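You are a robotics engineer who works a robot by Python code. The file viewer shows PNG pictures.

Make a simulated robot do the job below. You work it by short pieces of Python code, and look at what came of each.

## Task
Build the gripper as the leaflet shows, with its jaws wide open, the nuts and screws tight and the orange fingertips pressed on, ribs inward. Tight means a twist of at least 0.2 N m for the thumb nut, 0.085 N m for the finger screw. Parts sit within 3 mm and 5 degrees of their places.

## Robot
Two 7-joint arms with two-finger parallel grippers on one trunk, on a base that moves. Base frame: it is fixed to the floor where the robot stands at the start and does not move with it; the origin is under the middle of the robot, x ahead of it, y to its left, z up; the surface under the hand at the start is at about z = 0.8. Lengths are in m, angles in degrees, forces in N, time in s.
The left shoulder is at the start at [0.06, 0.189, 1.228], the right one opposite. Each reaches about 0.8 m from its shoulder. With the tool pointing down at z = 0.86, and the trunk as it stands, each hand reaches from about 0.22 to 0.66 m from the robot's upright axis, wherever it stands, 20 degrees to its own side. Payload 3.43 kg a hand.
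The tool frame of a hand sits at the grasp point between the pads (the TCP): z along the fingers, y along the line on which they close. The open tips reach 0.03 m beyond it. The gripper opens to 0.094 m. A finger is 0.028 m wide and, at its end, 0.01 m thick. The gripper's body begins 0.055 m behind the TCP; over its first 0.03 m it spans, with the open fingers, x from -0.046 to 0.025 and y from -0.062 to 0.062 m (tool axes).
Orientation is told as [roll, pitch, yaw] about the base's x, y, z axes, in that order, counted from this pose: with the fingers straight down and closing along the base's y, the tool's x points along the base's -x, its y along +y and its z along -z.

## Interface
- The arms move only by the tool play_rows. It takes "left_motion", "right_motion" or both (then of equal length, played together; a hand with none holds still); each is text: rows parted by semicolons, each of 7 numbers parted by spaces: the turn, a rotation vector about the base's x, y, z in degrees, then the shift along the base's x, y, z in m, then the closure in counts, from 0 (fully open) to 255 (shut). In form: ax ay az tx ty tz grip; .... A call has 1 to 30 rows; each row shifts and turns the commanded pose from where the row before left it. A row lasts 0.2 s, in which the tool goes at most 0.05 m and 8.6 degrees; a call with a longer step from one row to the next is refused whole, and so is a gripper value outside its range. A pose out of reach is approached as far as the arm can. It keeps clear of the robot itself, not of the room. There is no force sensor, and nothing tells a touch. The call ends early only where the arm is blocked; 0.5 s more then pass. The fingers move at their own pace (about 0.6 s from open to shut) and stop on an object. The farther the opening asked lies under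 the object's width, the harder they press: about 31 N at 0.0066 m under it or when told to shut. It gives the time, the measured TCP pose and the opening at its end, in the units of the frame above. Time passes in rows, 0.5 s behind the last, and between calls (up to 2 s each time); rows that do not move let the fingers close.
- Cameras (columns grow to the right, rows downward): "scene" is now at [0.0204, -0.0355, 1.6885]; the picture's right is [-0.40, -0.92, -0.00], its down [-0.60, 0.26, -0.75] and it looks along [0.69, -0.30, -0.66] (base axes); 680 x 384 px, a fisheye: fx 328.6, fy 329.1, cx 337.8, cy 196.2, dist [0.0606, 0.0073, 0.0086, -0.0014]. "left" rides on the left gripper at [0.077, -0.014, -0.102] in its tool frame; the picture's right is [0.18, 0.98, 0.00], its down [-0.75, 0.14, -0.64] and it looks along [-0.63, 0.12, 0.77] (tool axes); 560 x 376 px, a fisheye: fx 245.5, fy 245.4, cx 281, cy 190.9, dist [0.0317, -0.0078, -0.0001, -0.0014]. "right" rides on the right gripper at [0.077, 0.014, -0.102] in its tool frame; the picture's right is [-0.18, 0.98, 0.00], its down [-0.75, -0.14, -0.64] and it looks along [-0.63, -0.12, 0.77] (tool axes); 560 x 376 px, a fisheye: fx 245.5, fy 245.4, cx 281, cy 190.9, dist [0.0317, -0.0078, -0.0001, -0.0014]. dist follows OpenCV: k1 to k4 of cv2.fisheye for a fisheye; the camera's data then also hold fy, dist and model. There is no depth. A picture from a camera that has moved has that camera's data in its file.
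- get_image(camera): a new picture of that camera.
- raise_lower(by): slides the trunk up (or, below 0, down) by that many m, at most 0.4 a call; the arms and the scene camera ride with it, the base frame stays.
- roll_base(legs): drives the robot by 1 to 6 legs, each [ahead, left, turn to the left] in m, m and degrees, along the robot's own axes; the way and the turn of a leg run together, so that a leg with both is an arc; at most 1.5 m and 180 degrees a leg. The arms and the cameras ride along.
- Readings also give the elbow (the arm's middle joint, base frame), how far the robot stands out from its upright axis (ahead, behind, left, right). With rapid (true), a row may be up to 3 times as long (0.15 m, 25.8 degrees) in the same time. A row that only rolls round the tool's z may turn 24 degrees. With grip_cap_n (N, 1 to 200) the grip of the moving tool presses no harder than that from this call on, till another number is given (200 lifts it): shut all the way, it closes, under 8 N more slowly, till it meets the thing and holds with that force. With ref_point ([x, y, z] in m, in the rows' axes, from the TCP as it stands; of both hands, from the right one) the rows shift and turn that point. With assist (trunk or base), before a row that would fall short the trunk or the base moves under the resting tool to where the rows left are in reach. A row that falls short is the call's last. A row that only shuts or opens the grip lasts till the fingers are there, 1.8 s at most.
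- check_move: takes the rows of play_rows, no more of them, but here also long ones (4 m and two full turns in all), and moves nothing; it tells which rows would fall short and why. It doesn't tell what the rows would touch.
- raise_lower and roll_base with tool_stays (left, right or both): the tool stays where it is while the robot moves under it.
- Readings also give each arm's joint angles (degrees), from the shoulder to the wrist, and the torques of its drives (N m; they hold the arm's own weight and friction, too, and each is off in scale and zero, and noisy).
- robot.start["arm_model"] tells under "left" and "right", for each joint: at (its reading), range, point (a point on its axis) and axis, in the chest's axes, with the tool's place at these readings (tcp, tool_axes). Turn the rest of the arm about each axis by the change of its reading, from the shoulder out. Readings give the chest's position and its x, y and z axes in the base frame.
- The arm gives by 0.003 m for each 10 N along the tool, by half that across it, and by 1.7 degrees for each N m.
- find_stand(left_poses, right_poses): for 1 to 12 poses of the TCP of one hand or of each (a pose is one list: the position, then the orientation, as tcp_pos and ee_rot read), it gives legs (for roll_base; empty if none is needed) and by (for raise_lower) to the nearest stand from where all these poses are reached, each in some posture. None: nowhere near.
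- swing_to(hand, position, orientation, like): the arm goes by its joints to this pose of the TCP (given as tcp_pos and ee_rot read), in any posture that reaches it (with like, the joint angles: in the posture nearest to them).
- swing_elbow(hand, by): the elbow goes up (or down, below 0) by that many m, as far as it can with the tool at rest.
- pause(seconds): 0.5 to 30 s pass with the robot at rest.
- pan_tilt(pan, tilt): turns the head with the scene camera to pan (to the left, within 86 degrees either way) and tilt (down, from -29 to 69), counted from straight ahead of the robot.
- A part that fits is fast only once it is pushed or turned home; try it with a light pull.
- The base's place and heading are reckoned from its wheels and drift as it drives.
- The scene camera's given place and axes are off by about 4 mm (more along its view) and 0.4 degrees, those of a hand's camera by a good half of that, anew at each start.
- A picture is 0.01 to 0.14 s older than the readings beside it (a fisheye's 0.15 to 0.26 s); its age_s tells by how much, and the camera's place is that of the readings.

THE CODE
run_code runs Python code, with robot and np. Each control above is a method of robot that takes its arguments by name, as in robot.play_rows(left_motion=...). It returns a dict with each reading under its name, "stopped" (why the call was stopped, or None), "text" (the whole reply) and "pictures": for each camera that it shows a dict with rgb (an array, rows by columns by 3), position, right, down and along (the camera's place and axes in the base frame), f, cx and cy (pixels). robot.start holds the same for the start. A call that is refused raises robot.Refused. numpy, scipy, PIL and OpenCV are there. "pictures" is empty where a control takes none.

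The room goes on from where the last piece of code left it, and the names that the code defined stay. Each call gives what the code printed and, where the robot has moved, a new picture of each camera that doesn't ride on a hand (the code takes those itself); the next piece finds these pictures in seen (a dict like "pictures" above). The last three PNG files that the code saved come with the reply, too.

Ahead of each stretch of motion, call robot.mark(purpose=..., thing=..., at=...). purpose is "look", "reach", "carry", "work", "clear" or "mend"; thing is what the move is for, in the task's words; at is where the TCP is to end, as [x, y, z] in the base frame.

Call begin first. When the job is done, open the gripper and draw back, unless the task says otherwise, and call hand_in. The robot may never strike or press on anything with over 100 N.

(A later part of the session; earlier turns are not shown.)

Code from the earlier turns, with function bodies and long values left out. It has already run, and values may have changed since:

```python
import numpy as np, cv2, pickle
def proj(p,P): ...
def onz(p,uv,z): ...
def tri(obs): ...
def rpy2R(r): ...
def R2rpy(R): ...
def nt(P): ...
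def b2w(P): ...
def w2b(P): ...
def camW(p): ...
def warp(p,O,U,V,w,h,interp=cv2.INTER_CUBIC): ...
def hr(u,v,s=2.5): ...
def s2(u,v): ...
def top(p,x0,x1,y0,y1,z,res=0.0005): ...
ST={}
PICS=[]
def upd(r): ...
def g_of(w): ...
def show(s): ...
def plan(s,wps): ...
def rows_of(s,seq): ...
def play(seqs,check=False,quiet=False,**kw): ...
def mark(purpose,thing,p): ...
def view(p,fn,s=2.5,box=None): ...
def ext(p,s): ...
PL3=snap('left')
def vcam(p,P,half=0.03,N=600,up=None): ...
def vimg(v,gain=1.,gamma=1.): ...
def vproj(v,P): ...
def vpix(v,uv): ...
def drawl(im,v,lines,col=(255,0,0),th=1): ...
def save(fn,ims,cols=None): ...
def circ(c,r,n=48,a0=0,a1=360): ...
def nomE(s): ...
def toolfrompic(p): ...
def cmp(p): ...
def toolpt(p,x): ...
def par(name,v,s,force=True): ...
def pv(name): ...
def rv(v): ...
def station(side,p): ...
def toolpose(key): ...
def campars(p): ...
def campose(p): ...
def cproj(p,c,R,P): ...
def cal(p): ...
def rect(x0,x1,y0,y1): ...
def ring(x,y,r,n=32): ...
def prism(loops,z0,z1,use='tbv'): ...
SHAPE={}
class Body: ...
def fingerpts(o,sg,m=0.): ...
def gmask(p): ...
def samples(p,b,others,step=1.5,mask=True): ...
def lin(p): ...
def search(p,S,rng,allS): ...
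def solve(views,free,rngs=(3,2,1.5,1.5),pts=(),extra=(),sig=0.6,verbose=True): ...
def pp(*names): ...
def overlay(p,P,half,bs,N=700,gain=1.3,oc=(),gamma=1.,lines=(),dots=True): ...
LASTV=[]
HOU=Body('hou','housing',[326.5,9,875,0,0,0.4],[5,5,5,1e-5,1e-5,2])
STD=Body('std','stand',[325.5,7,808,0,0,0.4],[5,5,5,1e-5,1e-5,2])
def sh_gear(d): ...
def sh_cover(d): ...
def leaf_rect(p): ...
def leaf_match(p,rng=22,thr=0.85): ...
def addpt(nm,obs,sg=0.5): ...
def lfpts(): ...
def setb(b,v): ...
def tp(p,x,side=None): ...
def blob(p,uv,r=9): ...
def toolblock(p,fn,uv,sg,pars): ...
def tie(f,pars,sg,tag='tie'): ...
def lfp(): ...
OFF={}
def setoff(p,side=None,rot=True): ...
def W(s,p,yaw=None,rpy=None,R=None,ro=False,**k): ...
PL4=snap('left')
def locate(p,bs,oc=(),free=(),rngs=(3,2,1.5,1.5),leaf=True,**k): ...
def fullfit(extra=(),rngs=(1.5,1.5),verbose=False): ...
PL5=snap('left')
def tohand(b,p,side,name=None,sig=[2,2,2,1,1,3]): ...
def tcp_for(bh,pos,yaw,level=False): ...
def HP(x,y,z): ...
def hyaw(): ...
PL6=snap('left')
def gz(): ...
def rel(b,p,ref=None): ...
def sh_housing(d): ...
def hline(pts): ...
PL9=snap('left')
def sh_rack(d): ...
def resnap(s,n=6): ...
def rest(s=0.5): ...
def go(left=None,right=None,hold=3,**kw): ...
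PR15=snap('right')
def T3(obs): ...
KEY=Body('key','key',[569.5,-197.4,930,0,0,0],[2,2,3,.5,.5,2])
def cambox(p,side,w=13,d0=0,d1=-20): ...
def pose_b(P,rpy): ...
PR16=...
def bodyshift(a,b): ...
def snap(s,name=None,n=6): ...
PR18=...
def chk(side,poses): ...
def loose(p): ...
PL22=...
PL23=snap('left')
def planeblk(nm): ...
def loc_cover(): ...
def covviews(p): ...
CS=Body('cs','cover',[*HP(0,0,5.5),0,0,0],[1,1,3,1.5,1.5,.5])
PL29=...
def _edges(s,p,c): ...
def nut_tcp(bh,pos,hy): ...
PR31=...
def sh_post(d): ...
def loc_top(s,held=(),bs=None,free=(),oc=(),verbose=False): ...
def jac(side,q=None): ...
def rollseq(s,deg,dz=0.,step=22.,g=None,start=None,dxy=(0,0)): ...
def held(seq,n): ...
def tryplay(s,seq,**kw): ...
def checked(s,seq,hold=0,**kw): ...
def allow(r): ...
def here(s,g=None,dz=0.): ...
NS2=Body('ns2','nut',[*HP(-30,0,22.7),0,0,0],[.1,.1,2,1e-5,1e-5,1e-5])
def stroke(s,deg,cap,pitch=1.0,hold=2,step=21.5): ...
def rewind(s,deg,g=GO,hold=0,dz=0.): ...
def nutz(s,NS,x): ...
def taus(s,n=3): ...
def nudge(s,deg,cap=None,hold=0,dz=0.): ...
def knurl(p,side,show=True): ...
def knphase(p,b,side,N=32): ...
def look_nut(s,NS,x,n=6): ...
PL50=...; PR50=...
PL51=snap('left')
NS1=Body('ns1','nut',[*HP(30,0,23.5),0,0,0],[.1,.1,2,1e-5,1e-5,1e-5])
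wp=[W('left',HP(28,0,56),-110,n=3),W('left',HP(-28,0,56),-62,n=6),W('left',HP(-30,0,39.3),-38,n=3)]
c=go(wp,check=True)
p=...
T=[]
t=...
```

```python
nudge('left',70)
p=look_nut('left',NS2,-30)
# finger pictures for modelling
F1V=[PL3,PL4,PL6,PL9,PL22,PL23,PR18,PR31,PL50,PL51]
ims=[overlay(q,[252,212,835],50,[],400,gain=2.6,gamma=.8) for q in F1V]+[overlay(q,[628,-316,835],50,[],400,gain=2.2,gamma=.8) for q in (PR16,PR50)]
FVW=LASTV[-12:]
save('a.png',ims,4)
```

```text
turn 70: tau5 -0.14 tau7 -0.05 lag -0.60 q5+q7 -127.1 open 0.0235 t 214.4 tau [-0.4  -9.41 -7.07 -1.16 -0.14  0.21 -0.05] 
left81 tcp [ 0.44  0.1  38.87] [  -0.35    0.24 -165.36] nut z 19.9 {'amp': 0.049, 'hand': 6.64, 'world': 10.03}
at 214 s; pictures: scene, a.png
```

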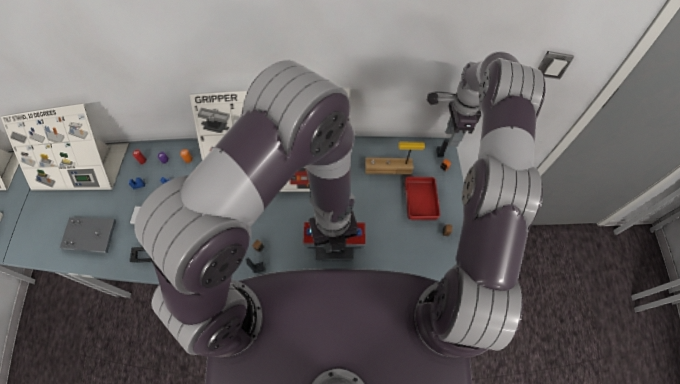

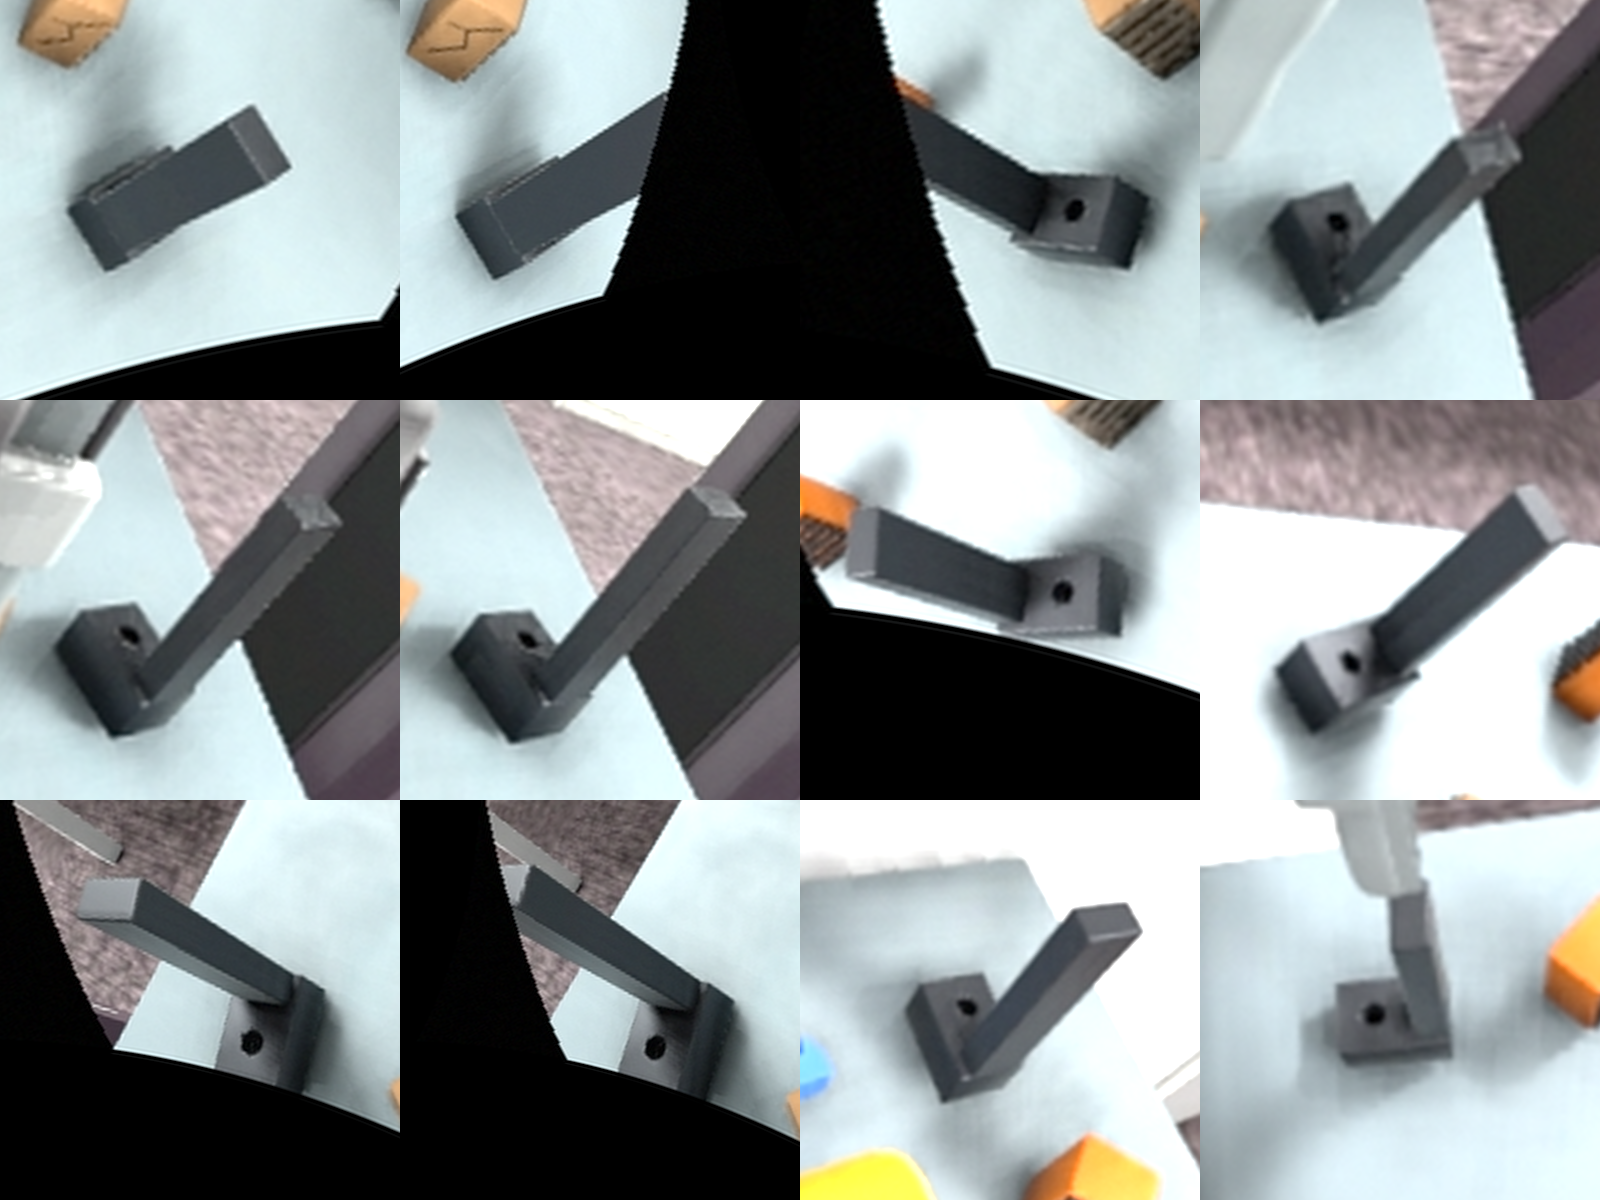

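```python
nudge('left',14)
def TV(obs):
    X,e=tri([(v['p'],vpix(v,np.array(uv)%400)) for v,uv in obs]); return np.round(X*1000,1),e
print('hole1',TV([(FVW[2],(1074,209)),(FVW[3],(1337,222)),(FVW[4],(130,635)),(FVW[6],(1063,592)),(FVW[7],(1351,662)),(FVW[8],(252,1042))]))
print('top1',TV([(FVW[0],(260,145)),(FVW[3],(1487,150)),(FVW[4],(311,515)),(FVW[6],(862,543)),(FVW[7],(1540,515)),(FVW[8],(112,900))]))
print('hole2',TV([(FVW[10],(968,1008)),(FVW[11],(1374,1014))]))
print('top2',TV([(FVW[10],(1107,923)),(FVW[11],(1408,922))]))
for uv in[(1117,176),(1101,250),(1012,238),(1131,269),(1148,198)]: print(onz(FVW[2]['p'],vpix(FVW[2],np.array(uv)%400),0.814)*1000)
for uv in[(229,119),(253,105),(291,166),(266,184)]: print('top',onz(FVW[0]['p'],vpix(FVW[0],np.array(uv)%400),0.876)*1000)
```

```text
turn 14: tau5 -0.22 tau7 -0.23 lag -1.00 q5+q7 -140.7 open 0.0236 t 215.1 tau [-0.68 -9.92 -6.82 -0.63 -0.22  0.02 -0.23] 
hole1 (array([259.1, 207.7, 814.3]), [array([ 0.1, -0.1]), array([-0.2, -0.1]), array([0. , 0.2]), array([ 0.4, -0.1]), array([ 0.3, -0.4]), array([-0.2, -0.3])])
top1 (array([254. , 223.1, 877.1]), [array([ 0.4, -0.2]), array([ 0.1, -0. ]), array([-0. ,  0.5]), array([ 0. , -0.2]), array([ 0.1, -0.3]), array([0.3, 0.3])])
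hole2 (array([ 636.8, -320. ,  814.5]), [array([0.2, 0.1]), array([-0.1,  0.1])])
top2 (array([ 621.1, -318.1,  877.4]), [array([0.6, 0.3]), array([-0.4,  0.5])])
[271.8011 200.2652 814.    ]
[253.2757 192.9189 814.    ]
[244.5017 222.5882 814.    ]
[252.7503 181.6246 814.    ]
[270.1283 187.783  814.    ]
top [260.9419 227.5339 876.    ]
top [263.0757 220.312  876.    ]
top [248.7207 215.5606 876.    ]
top [246.1373 223.5043 876.    ]
at 215 s; pictures: scene
```

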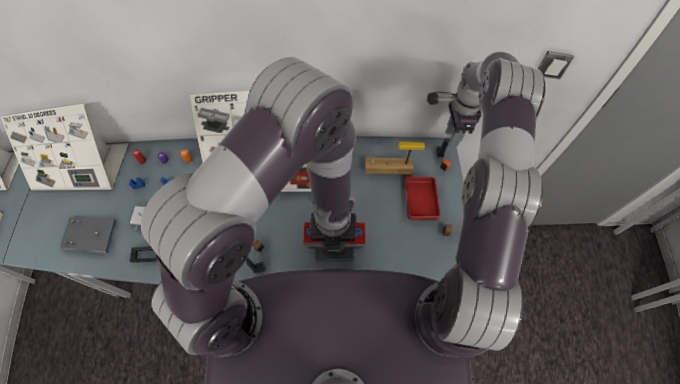

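```python
def sh_fin(d):
    fx,y0,y1,fh,hr_,bx,b0,b1,bh=d
    return [prism([rect(-fx,fx,-y0,y1),ring(0,-5,hr_,16)[::-1]],-fh,0,['tbv','t']),prism(rect(-bx,bx,b0,b1),0,bh,'tv')]
SHAPE['fin']=sh_fin; par('Dfin',[10,15,15,16,2.8,7.5,7,15,63],[1.5,1.5,1.5,1,.5,1,1.5,1.5,2])
F1=Body('f1','fin',[257.4,212.4,814.3,0,0,20],[2,2,1,1e-5,1e-5,4]); F2=Body('f2','fin',[631.8,-319.4,814.3,0,0,83],[2,2,1,1e-5,1e-5,4])
FVIEWS=[(q,[F1],[]) for q in F1V]+[(q,[F2],[KEY]) for q in (PR15,PR16,PR50)]
solve(FVIEWS,['Dfin','Bf1','Bf2'],rngs=(3,2,1.5,1.5,1.2)); pp('Dfin','Bf1','Bf2')
ims=[overlay(q,[252,212,835],50,[F1],400,gain=2.6,gamma=.8) for q in F1V]+[overlay(q,[628,-316,835],50,[F2],400,gain=2.2,gamma=.8) for q in (PR16,PR50)]
save('a.png',ims,4)
T1V=[PL3,PL4,PL5,PL9,PL22,PL23,PR31,PL29,PL50]
ims=[overlay(q,[258,304,815],28,[],400,gain=1.6,gamma=.8) for q in T1V]+[overlay(q,[572,-322,815],28,[],400,gain=1.4,gamma=.8) for q in (PR15,PR16,PR50)]
TVW=LASTV[-12:]
save('b.png',ims,4)
```

```text
left9/f1 n=172 med=0.23 | left12/f1 n=163 med=0.28 | left14/f1 n=139 med=0.14 | left18/f1 n=189 med=0.20 | left34/f1 n=212 med=0.24 | left37/f1 n=257 med=0.22 | right30/f1 n=185 med=0.18 | right46/f1 n=184 med=0.22 | left66/f1 n=257 med=0.22 | left68/f1 n=252 med=0.24 | right26/f2 n=99 med=0.33 | right28/f2 n=273 med=0.16 | right67/f2 n=168 med=0.23
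Dfin [10.24 15.32 15.16 15.58  3.33  7.62  6.58 15.24 63.81] +- [0.04 0.13 0.11 0.14 0.07 0.03 0.1  0.1  0.1 ]
Bf1 [257.48 212.51 813.76   0.     0.    17.17] +- [0.04 0.09 0.08 0.   0.   0.13]
Bf2 [ 632.25 -319.88  813.86    0.      0.     87.81] +- [0.12 0.13 0.22 0.   0.   0.3 ]
at 215 s; pictures: a.png, b.png
```

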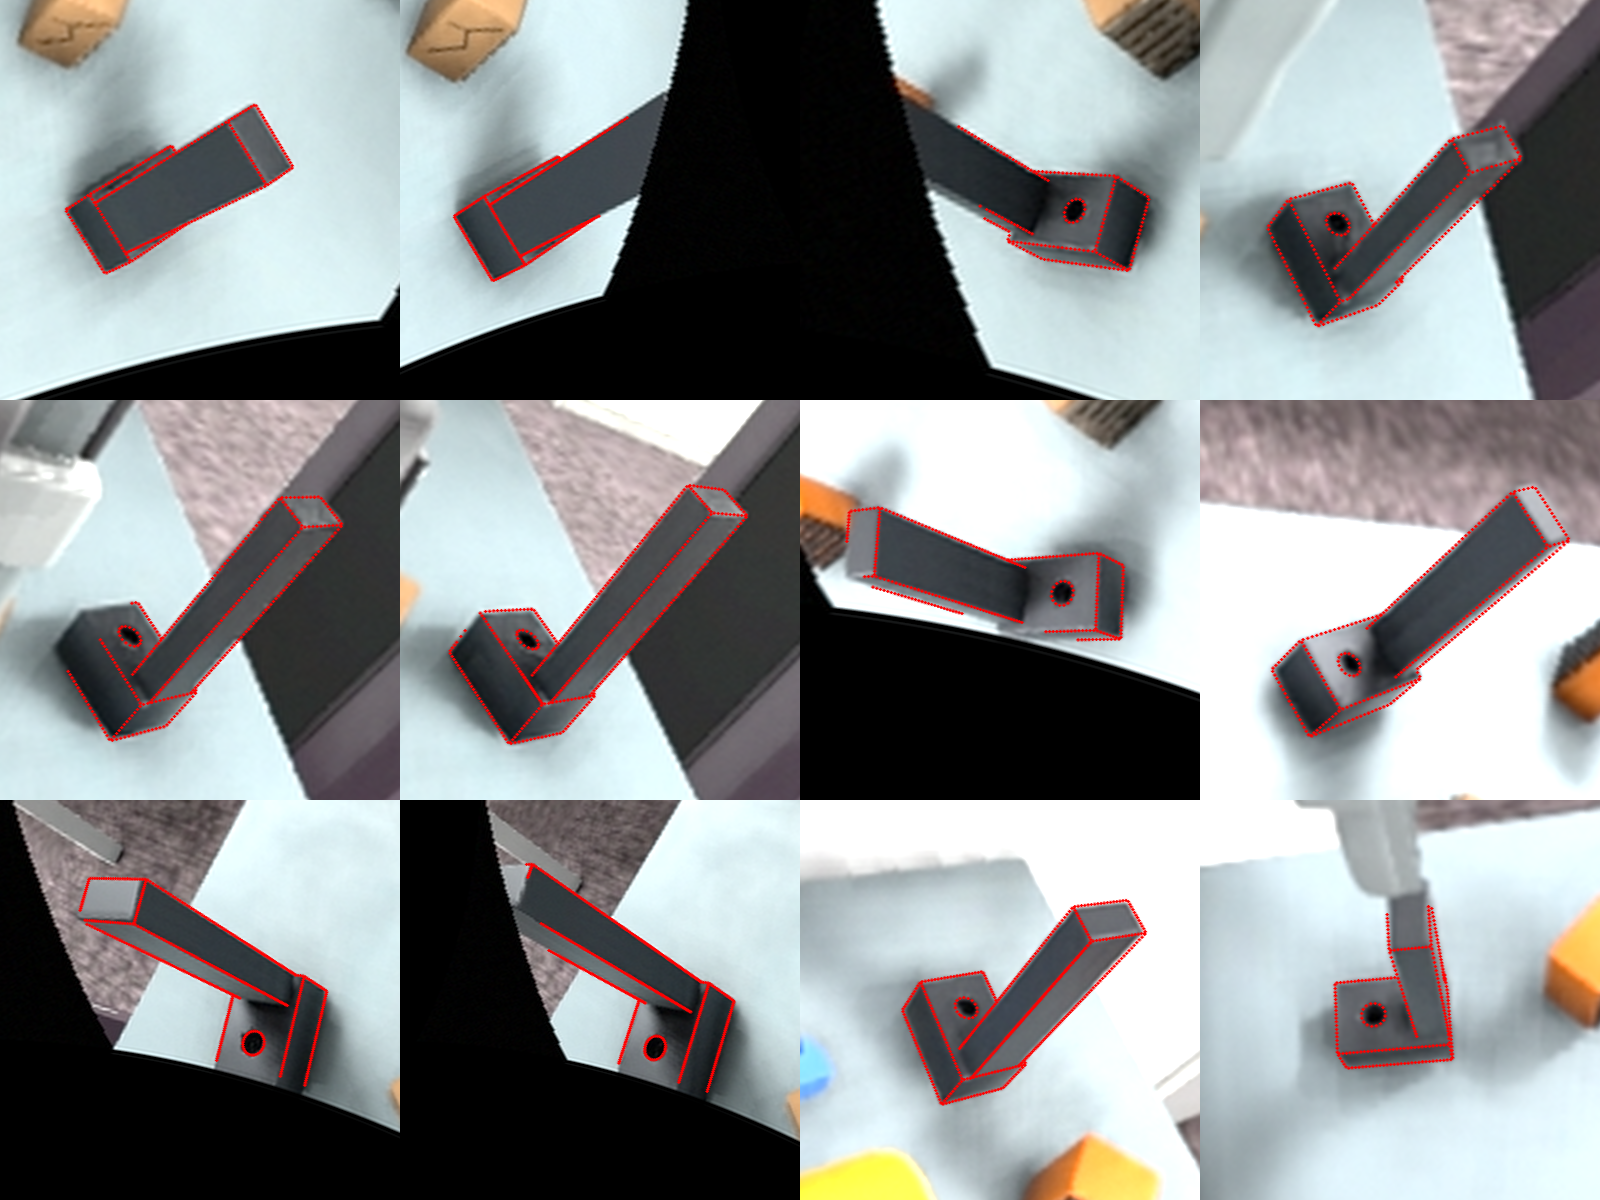

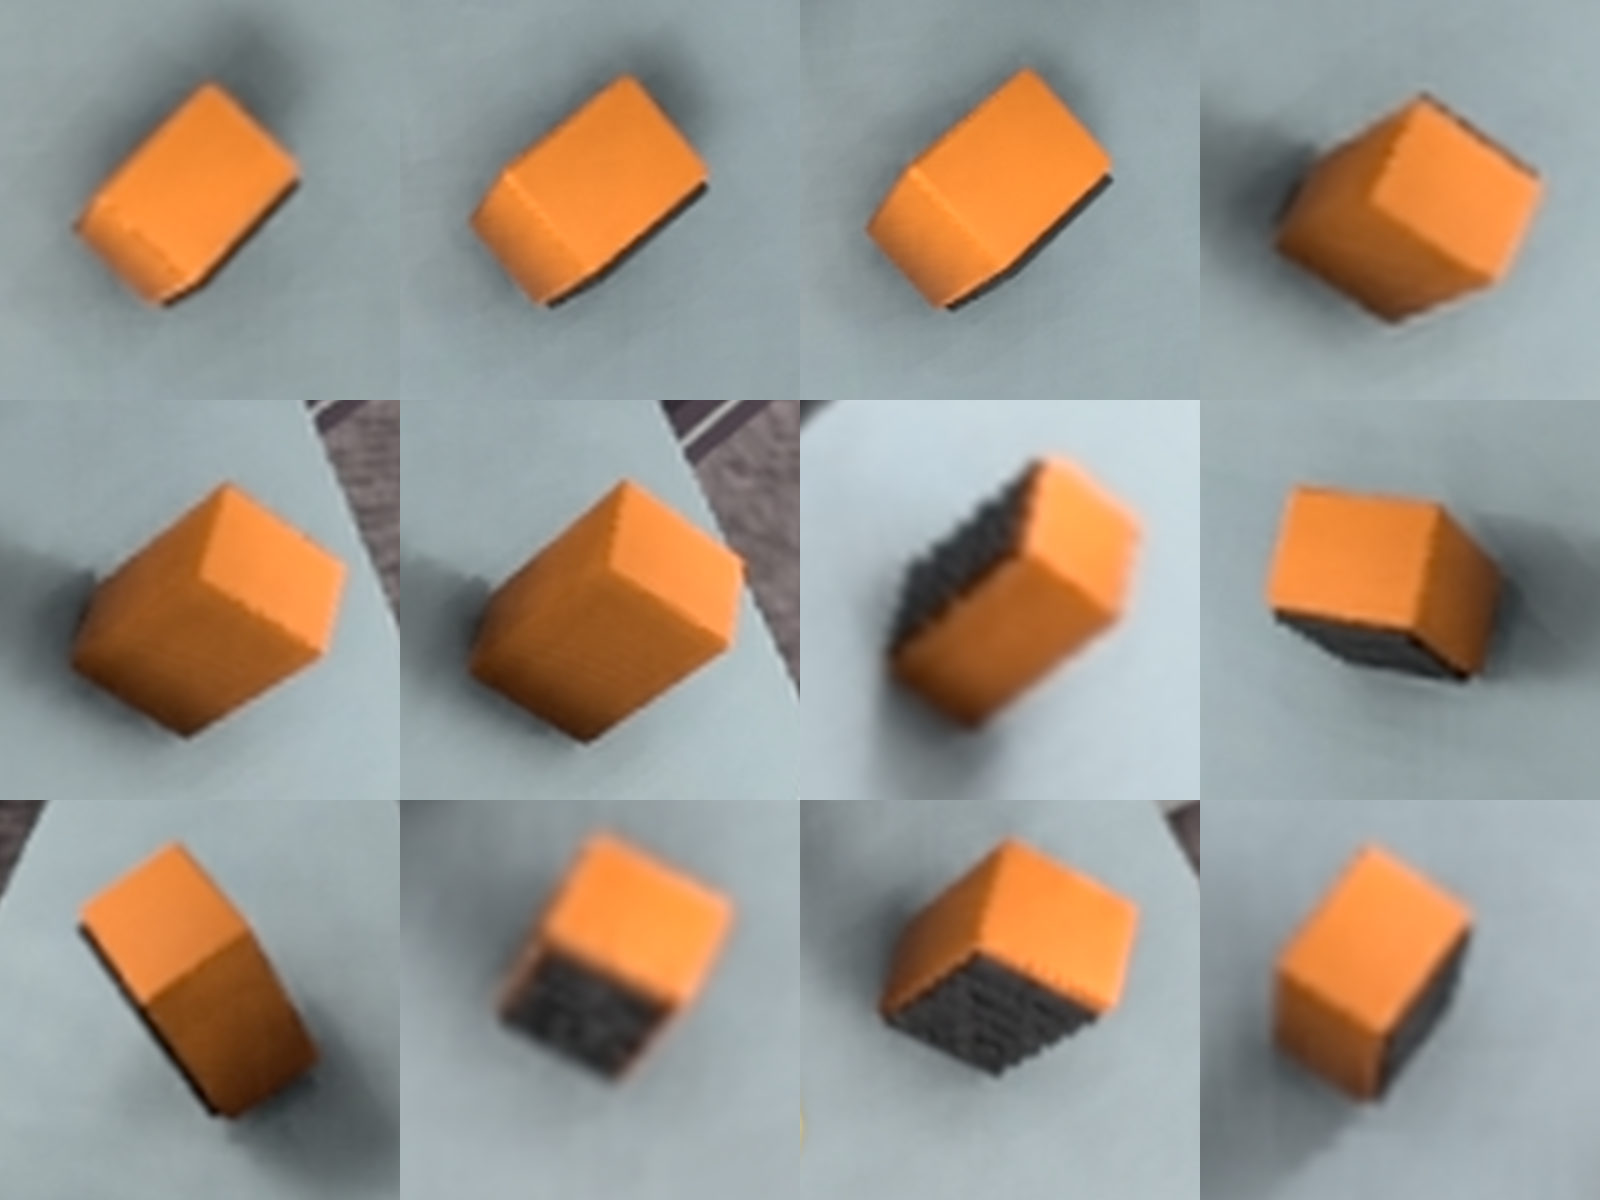

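```python
def BP(b,x,p=None):
    t,R=b.pose(p); return t+R@np.array(x,float)
mark('clear','first thumb nut',HP(-30,0,70)/1000)
r=rewind('left',120,g=g_of(0.034))
b1=BP(F1,[0,11,0]); b2=BP(F2,[0,11,0]); y1=pv('Bf1')[5]; y2=pv('Bf2')[5]-180
print(b1,b2,y1,y2)
Lw=[dict(d=[0,0.002,0.03],rpy=[0,0,-50],n=3),W('left',[295,110,950],-20,g=g_of(0.03),n=5),W('left',[270,205,935],8,n=5),W('left',[b1[0],b1[1],915],y1,n=3)]
Rw=[dict(n=9),W('right',[b2[0],b2[1],915],y2,g=g_of(0.03),n=5)]
c=go(Lw,Rw,check=True)
if 'every row' in c['text']:
    mark('reach','the two black fingers',[b1[0]/1000,b1[1]/1000,0.915])
    r=go(Lw,Rw)
    PL60=snap('left');PR60=snap('right'); loose(PL60);loose(PR60)
    locate(PL60,[F1,HOU,STD,CS]); setoff(PL60)
    locate(PR60,[F2,KEY]); setoff(PR60)
    view(PL60,'b.png');view(PR60,'c.png')
    save('a.png',[overlay(PL60,b1+[0,0,25],50,[F1],700,gain=2),overlay(PR60,b2+[0,0,25],50,[F2],700,gain=2)])
```

```text
[254.2277 223.0219 813.7601] [ 621.2604 -319.457   813.8648] 17.170602689531997 -92.19058551992435
left hand would fall short: row 9, 10, 11, 12, 13, 14, 15, 16 (row 9: the arm would meet the robot's body; short by 0.014 m and 4.0 degrees; the last pose is in reach with the trunk moved by 0.05 m; with assist the robot looks for a place from which the rows are in reach)
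at 217 s; pictures: scene
```

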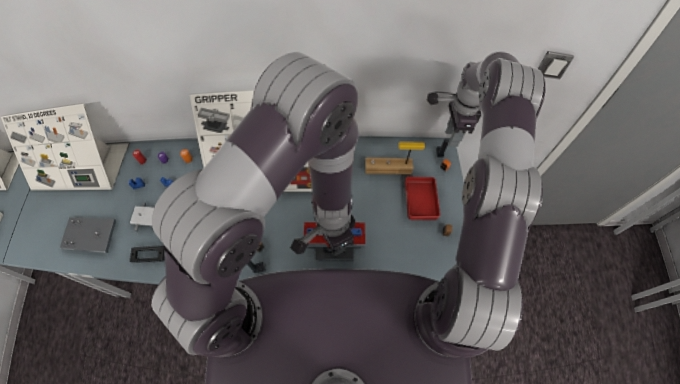

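```python
import inspect
ps=snap('scene'); pl=snap('left'); pr=snap('right')
view(ps,'a.png',2.2); view(pl,'b.png'); view(pr,'c.png')
print([(p['name']) for p in PICS])
```

```text
['left0', 'right1', 'scene2', 'left3', 'right4', 'left5', 'right6', 'left7', 'right8', 'left9', 'right10', 'scene11', 'left12', 'left13', 'left14', 'right15', 'left16', 'left17', 'left18', 'right19', 'right20', 'right21', 'right22', 'right23', 'right24', 'right25', 'right26', 'scene27', 'right28', 'right29', 'right30', 'right31', 'right32', 'right33', 'left34', 'right35', 'scene36', 'left37', 'left38', 'left39', 'left40', 'left41', 'left42', 'left43', 'right44', 'right45', 'right46', 'right47', 'right48', 'right49', 'right50', 'right51', 'right52', 'right53', 'right54', 'right55', 'right56', 'right57', 'right58', 'right59', 'right60', 'right61', 'right62', 'right63', 'right64', 'right65', 'left66', 'right67', 'left68', 'left69', 'left70', 'left71', 'left72', 'left73', 'left74', 'left75', 'left76', 'left77', 'left78', 'left79', 'left80', 'left81', 'scene82', 'left83', 'right84']
at 217 s; pictures: a.png, b.png, c.png
```

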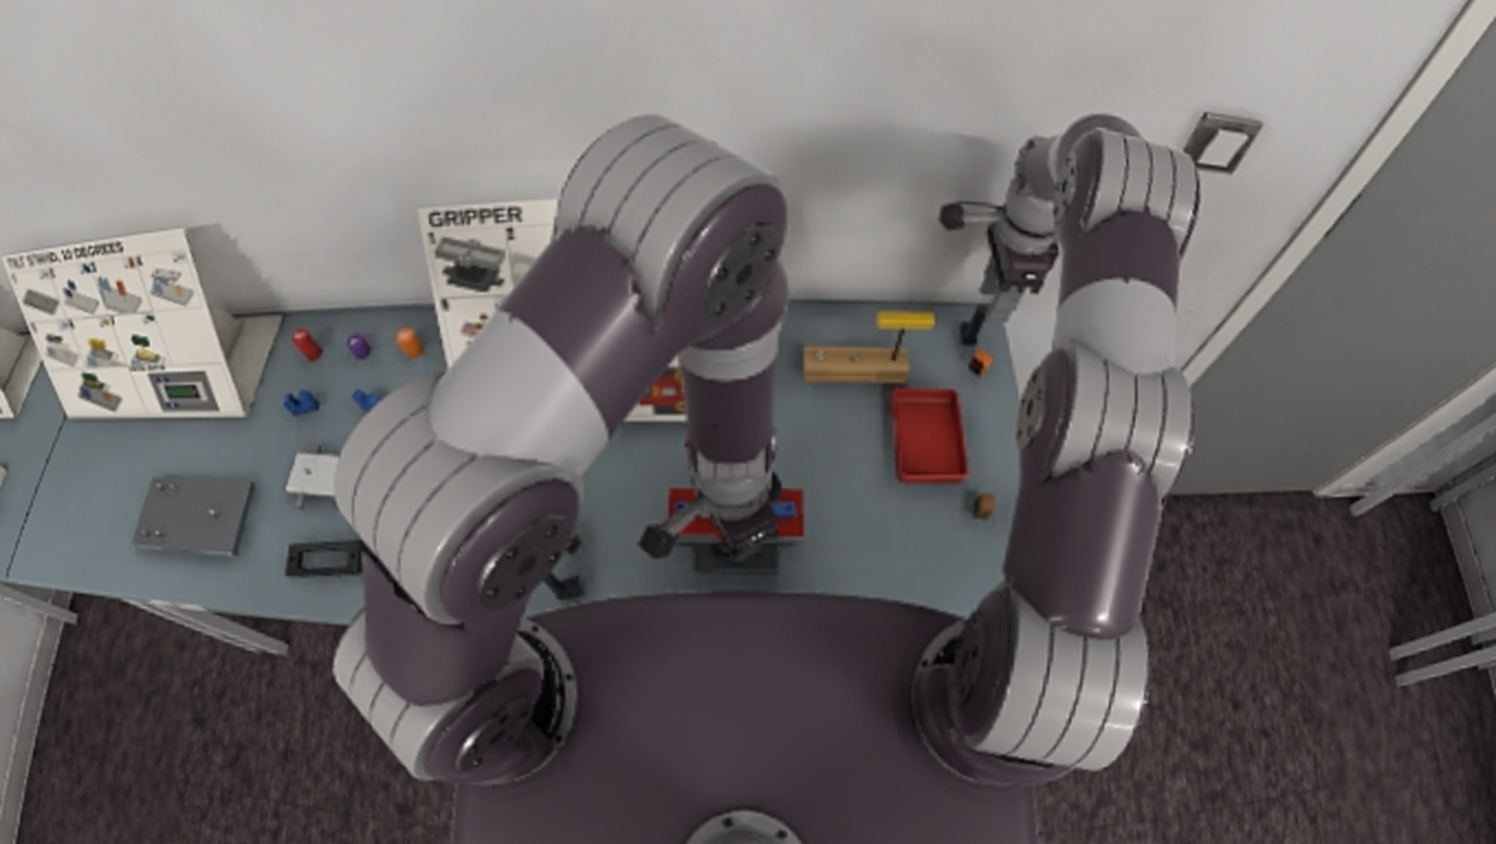

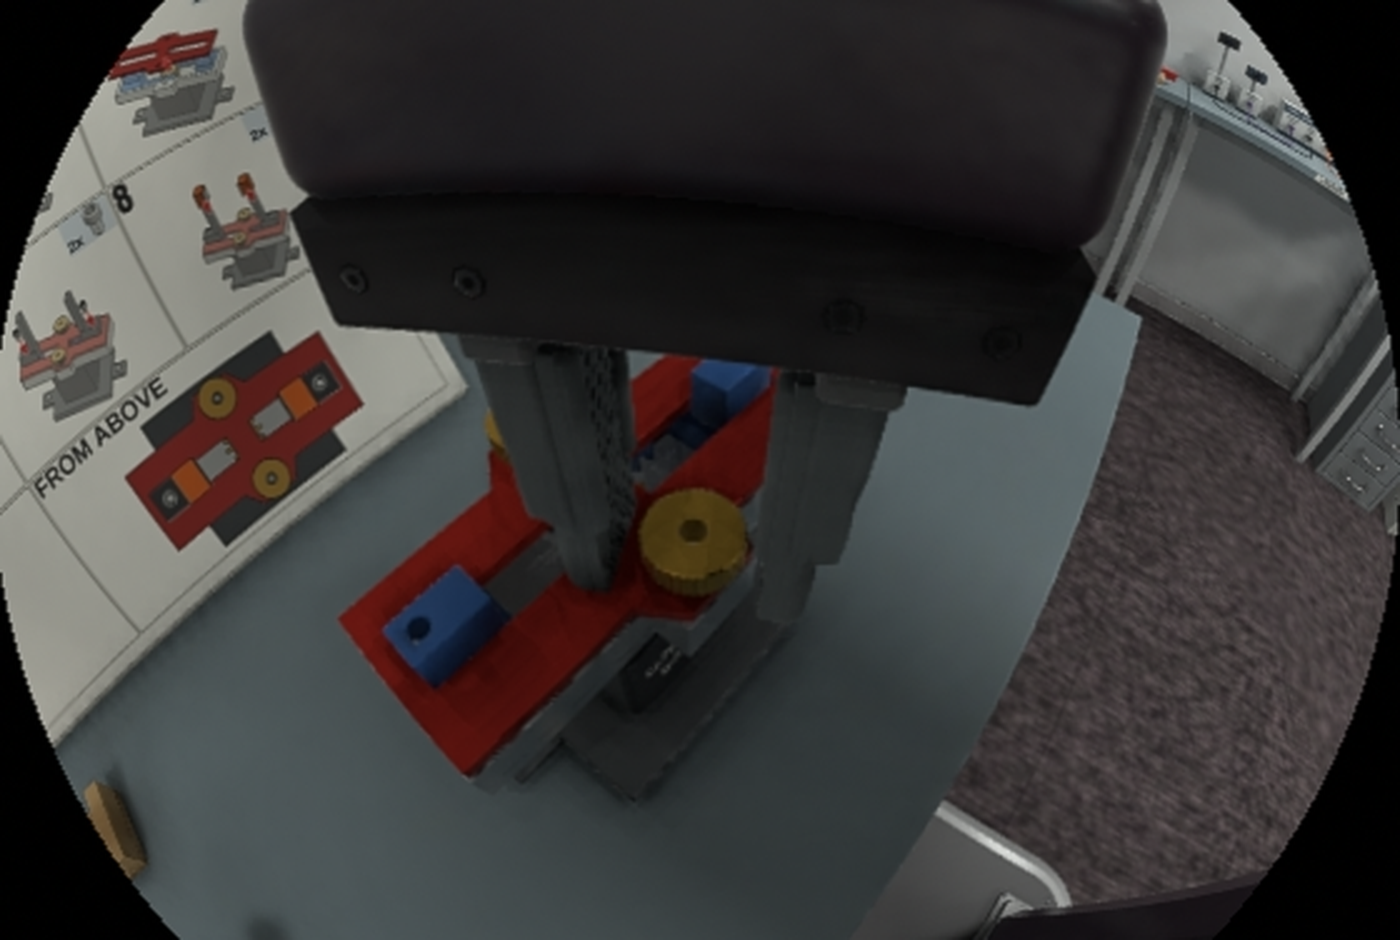

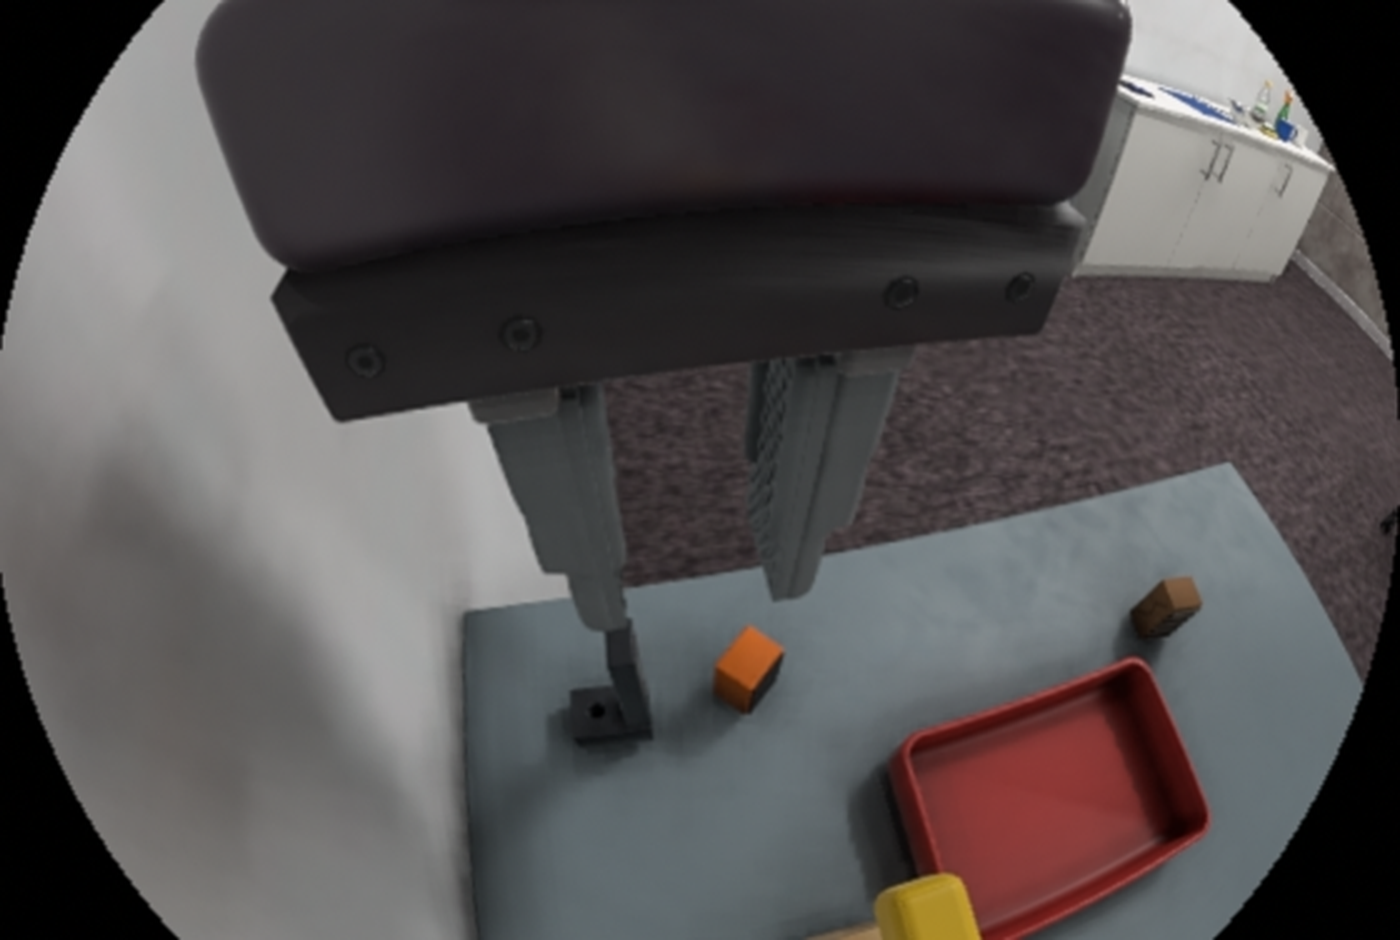

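```python
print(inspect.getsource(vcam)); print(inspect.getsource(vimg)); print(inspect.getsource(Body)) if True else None
for p in PICS:
    if p['cam']!='scene':
        s=p['st'][p['cam']]; print(p['name'],np.round(s['p']*1000),np.round(R2rpy(s['R'])),end=' | ')
```

```text
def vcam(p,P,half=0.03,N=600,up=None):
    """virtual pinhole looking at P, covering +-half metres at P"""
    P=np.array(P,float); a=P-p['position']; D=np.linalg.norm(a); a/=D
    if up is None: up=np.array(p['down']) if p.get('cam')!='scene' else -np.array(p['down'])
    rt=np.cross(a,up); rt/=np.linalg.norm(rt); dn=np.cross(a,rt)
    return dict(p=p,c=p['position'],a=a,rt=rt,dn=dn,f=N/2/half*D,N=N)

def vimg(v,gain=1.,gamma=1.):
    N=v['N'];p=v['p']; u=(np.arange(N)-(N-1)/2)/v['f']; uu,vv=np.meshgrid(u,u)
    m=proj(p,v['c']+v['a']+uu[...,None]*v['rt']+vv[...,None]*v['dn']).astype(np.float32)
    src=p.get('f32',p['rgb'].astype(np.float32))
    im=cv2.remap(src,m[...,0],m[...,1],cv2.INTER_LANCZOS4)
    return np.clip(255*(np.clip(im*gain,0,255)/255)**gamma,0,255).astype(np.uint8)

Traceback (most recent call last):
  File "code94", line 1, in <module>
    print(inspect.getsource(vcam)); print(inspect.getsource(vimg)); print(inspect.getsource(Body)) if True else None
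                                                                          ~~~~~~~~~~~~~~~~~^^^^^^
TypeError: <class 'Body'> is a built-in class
at 217 s; pictures: none, as the robot has not moved
```

```python
for p in PICS:
    if p['cam']!='scene':
        s=p['st'][p['cam']]; print(p['name'],np.round(s['p']*1000).astype(int),np.round(R2rpy(s['R'])).astype(int),end=' | ')
print()
print({k:(type(v)) for k,v in SHAPE.items()})
```

```text
left0 [ 499  228 1080] [0 0 0] | right1 [ 242 -500 1079] [0 0 0] | left3 [ 454  258 1057] [  0 -14   0] | right4 [ 270 -399 1063] [0 0 3] | left5 [ 454  258 1057] [  0 -14   0] | right6 [ 270 -399 1063] [0 0 3] | left7 [ 454  258 1057] [  0 -14   0] | right8 [ 270 -399 1063] [0 0 3] | left9 [304 355 920] [0 0 0] | right10 [ 310 -190  950] [ 0  0 12] | left12 [295 365 856] [0 0 9] | left13 [295 365 830] [0 0 9] | left14 [331  12 918] [  0   0 -15] | right15 [ 310 -190  951] [ 0  0 12] | left16 [332  13 908] [  0   0 -15] | left17 [331  12 896] [  0   0 -15] | left18 [410 265 959] [  0   0 -90] | right19 [ 306 -182  872] [ 0  0 15] | right20 [ 309 -182  843] [ 0  0 15] | right21 [331 -42 923] [0 0 0] | right22 [332 -42 920] [0 0 0] | right23 [332 -42 920] [0 0 0] | right24 [332 -42 920] [0 0 0] | right25 [333 -42 910] [0 0 0] | right26 [ 570 -215  993] [0 0 0] | right28 [ 639 -210  886] [0 0 5] | right29 [ 643 -210  848] [0 0 5] | right30 [328  67 931] [-1  0  0] | right31 [327  66 925] [0 0 0] | right32 [327  67 926] [0 0 0] | right33 [327  66 914] [0 0 0] | left34 [420 280 871] [  0   0 -90] | right35 [ 249 -257  880] [ 0  0 90] | left37 [419 280 845] [  0   0 -90] | left38 [329  13 929] [  0   0 -90] | left39 [330  13 924] [  0   0 -90] | left40 [330  10 918] [  0   0 -90] | left41 [331  11 907] [  0   0 -90] | left42 [330  10 908]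 [  0   0 -90] | left43 [343 279 914] [ 0  0 35] | right44 [ 245 -258  850] [ 0  0 90] | right45 [ 245 -257  833] [ 0  0 90] | right46 [300  12 924] [   0    0 -155] | right47 [300  11 920] [   0    0 -155] | right48 [300  13 919] [   0    0 -155] | right49 [300  13 920] [ 0  0 45] | right50 [300  12 918] [   0   -1 -120] | right51 [300  11 917] [   0   -1 -150] | right52 [300  13 917] [  0   0 140] | right53 [300  12 915] [  0   0 140] | right54 [300  11 913] [  0   0 150] | right55 [300  11 913] [  0   0 138] | right56 [300  12 913] [  0   0 129] | right57 [301  12 912] [   0    0 -109] | right58 [300  11 914] [   0   -1 -109] | right59 [299  11 914] [   0   -1 -126] | right60 [298  11 914] [   0    0 -145] | right61 [299  11 913] [  0   0 175] | right62 [300  12 915] [  0  -1 168] | right63 [298  13 914] [  0   0 160] | right64 [299  12 914] [  0  -1 153] | right65 [299  12 914] [  0  -1 145] | left66 [339 300 853] [ 0  0 80] | right67 [ 600 -319  948] [  0   0 -90] | left68 [339 300 831] [ 0  0 80] | left69 [359  11 923] [  0   0 128] | left70 [359  13 921] [  0   0 128] | left71 [360  13 918] [  0   0 128] | left72 [359  13 917] [  0   0 168] | left73 [361  11 916] [  0   0 168] | left74 [359  12 915] [  0   0 168] | left75 [359  12 914] [  0   0 169] | left76 [361  11 914] [ 0  0 24] | left77 [360  11 914] [  0   0 -56] | left78 [360  13 914] [  0   0 164] | left79 [361  12 913] [   0    0 -131] | left80 [299  13 912] [  0   0 -37] | left81 [299  12 914] [   0    0 -167] | left83 [300  12 913] [  0   0 -61] | right84 [ 600 -319  948] [  0   0 -90] | 
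{'housing': <class 'function'>, 'stand': <class 'function'>, 'nut': <class 'function'>, 'gear': <class 'function'>, 'rack': <class 'function'>, 'cover': <class 'function'>, 'gear2': <class 'function'>, 'block': <class 'function'>, 'key': <class 'function'>, 'screw': <class 'function'>, 'stud': <class 'function'>, 'post': <class 'function'>, 'fin': <class 'function'>}
at 217 s; pictures: none, as the robot has not moved
```

```python
PN={p['name']:p for p in PICS}
def leafrect(p,y0,y1,s0,s1,k=4,gain=1.3):
    q=cal(p); u=np.array([155,0,262.]);u/=np.linalg.norm(u)
    yy,ss=np.meshgrid(np.arange(y0,y1,-1/k),np.arange(s1,s0,-1/k))
    P=(np.array([485,0,798.])+yy[...,None]*np.array([0,1,0])+ss[...,None]*u)/1000
    m=proj(q,P).astype(np.float32); im=cv2.remap(p['f32'],m[...,0],m[...,1],cv2.INTER_LANCZOS4)
    return np.clip(im*gain,0,255).astype(np.uint8)
save('a.png',[leafrect(PN['left3'],400,-30,0,310,3.2)])
save('b.png',[leafrect(PN['left83'],200,-30,0,220,5)])
save('c.png',[leafrect(PN['left18'],400,-30,0,220,3.2)])
```

```text
Traceback (most recent call last):
  File "code96", line 8, in <module>
    save('a.png',[leafrect(PN['left3'],400,-30,0,310,3.2)])
                  ~~~~~~~~^^^^^^^^^^^^^^^^^^^^^^^^^^^^^^^
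  File "code96", line 6, in leafrect
    m=proj(q,P).astype(np.float32); im=cv2.remap(p['f32'],m[...,0],m[...,1],cv2.INTER_LANCZOS4)
                                                 ~^^^^^^^
KeyError: 'f32'
at 217 s; pictures: none, as the robot has not moved
```

```python
def leafrect(p,y0,y1,s0,s1,k=4,gain=1.3):
    q=cal(p); u=np.array([155,0,262.]);u/=np.linalg.norm(u)
    yy,ss=np.meshgrid(np.arange(y0,y1,-1/k),np.arange(s1,s0,-1/k))
    P=(np.array([485,0,798.])+yy[...,None]*np.array([0,1,0])+ss[...,None]*u)/1000
    m=proj(q,P).astype(np.float32); im=cv2.remap(p.get('f32',p['rgb'].astype(np.float32)),m[...,0],m[...,1],cv2.INTER_LANCZOS4)
    return np.clip(im*gain,0,255).astype(np.uint8)
save('a.png',[leafrect(PN['left7'],400,-30,0,310,3.2)])
save('b.png',[leafrect(PN['left83'],200,-30,0,220,5)])
save('c.png',[leafrect(PN['left18'],400,-30,0,220,3.2)])
```

```text
at 217 s; pictures: a.png, b.png, c.png
```

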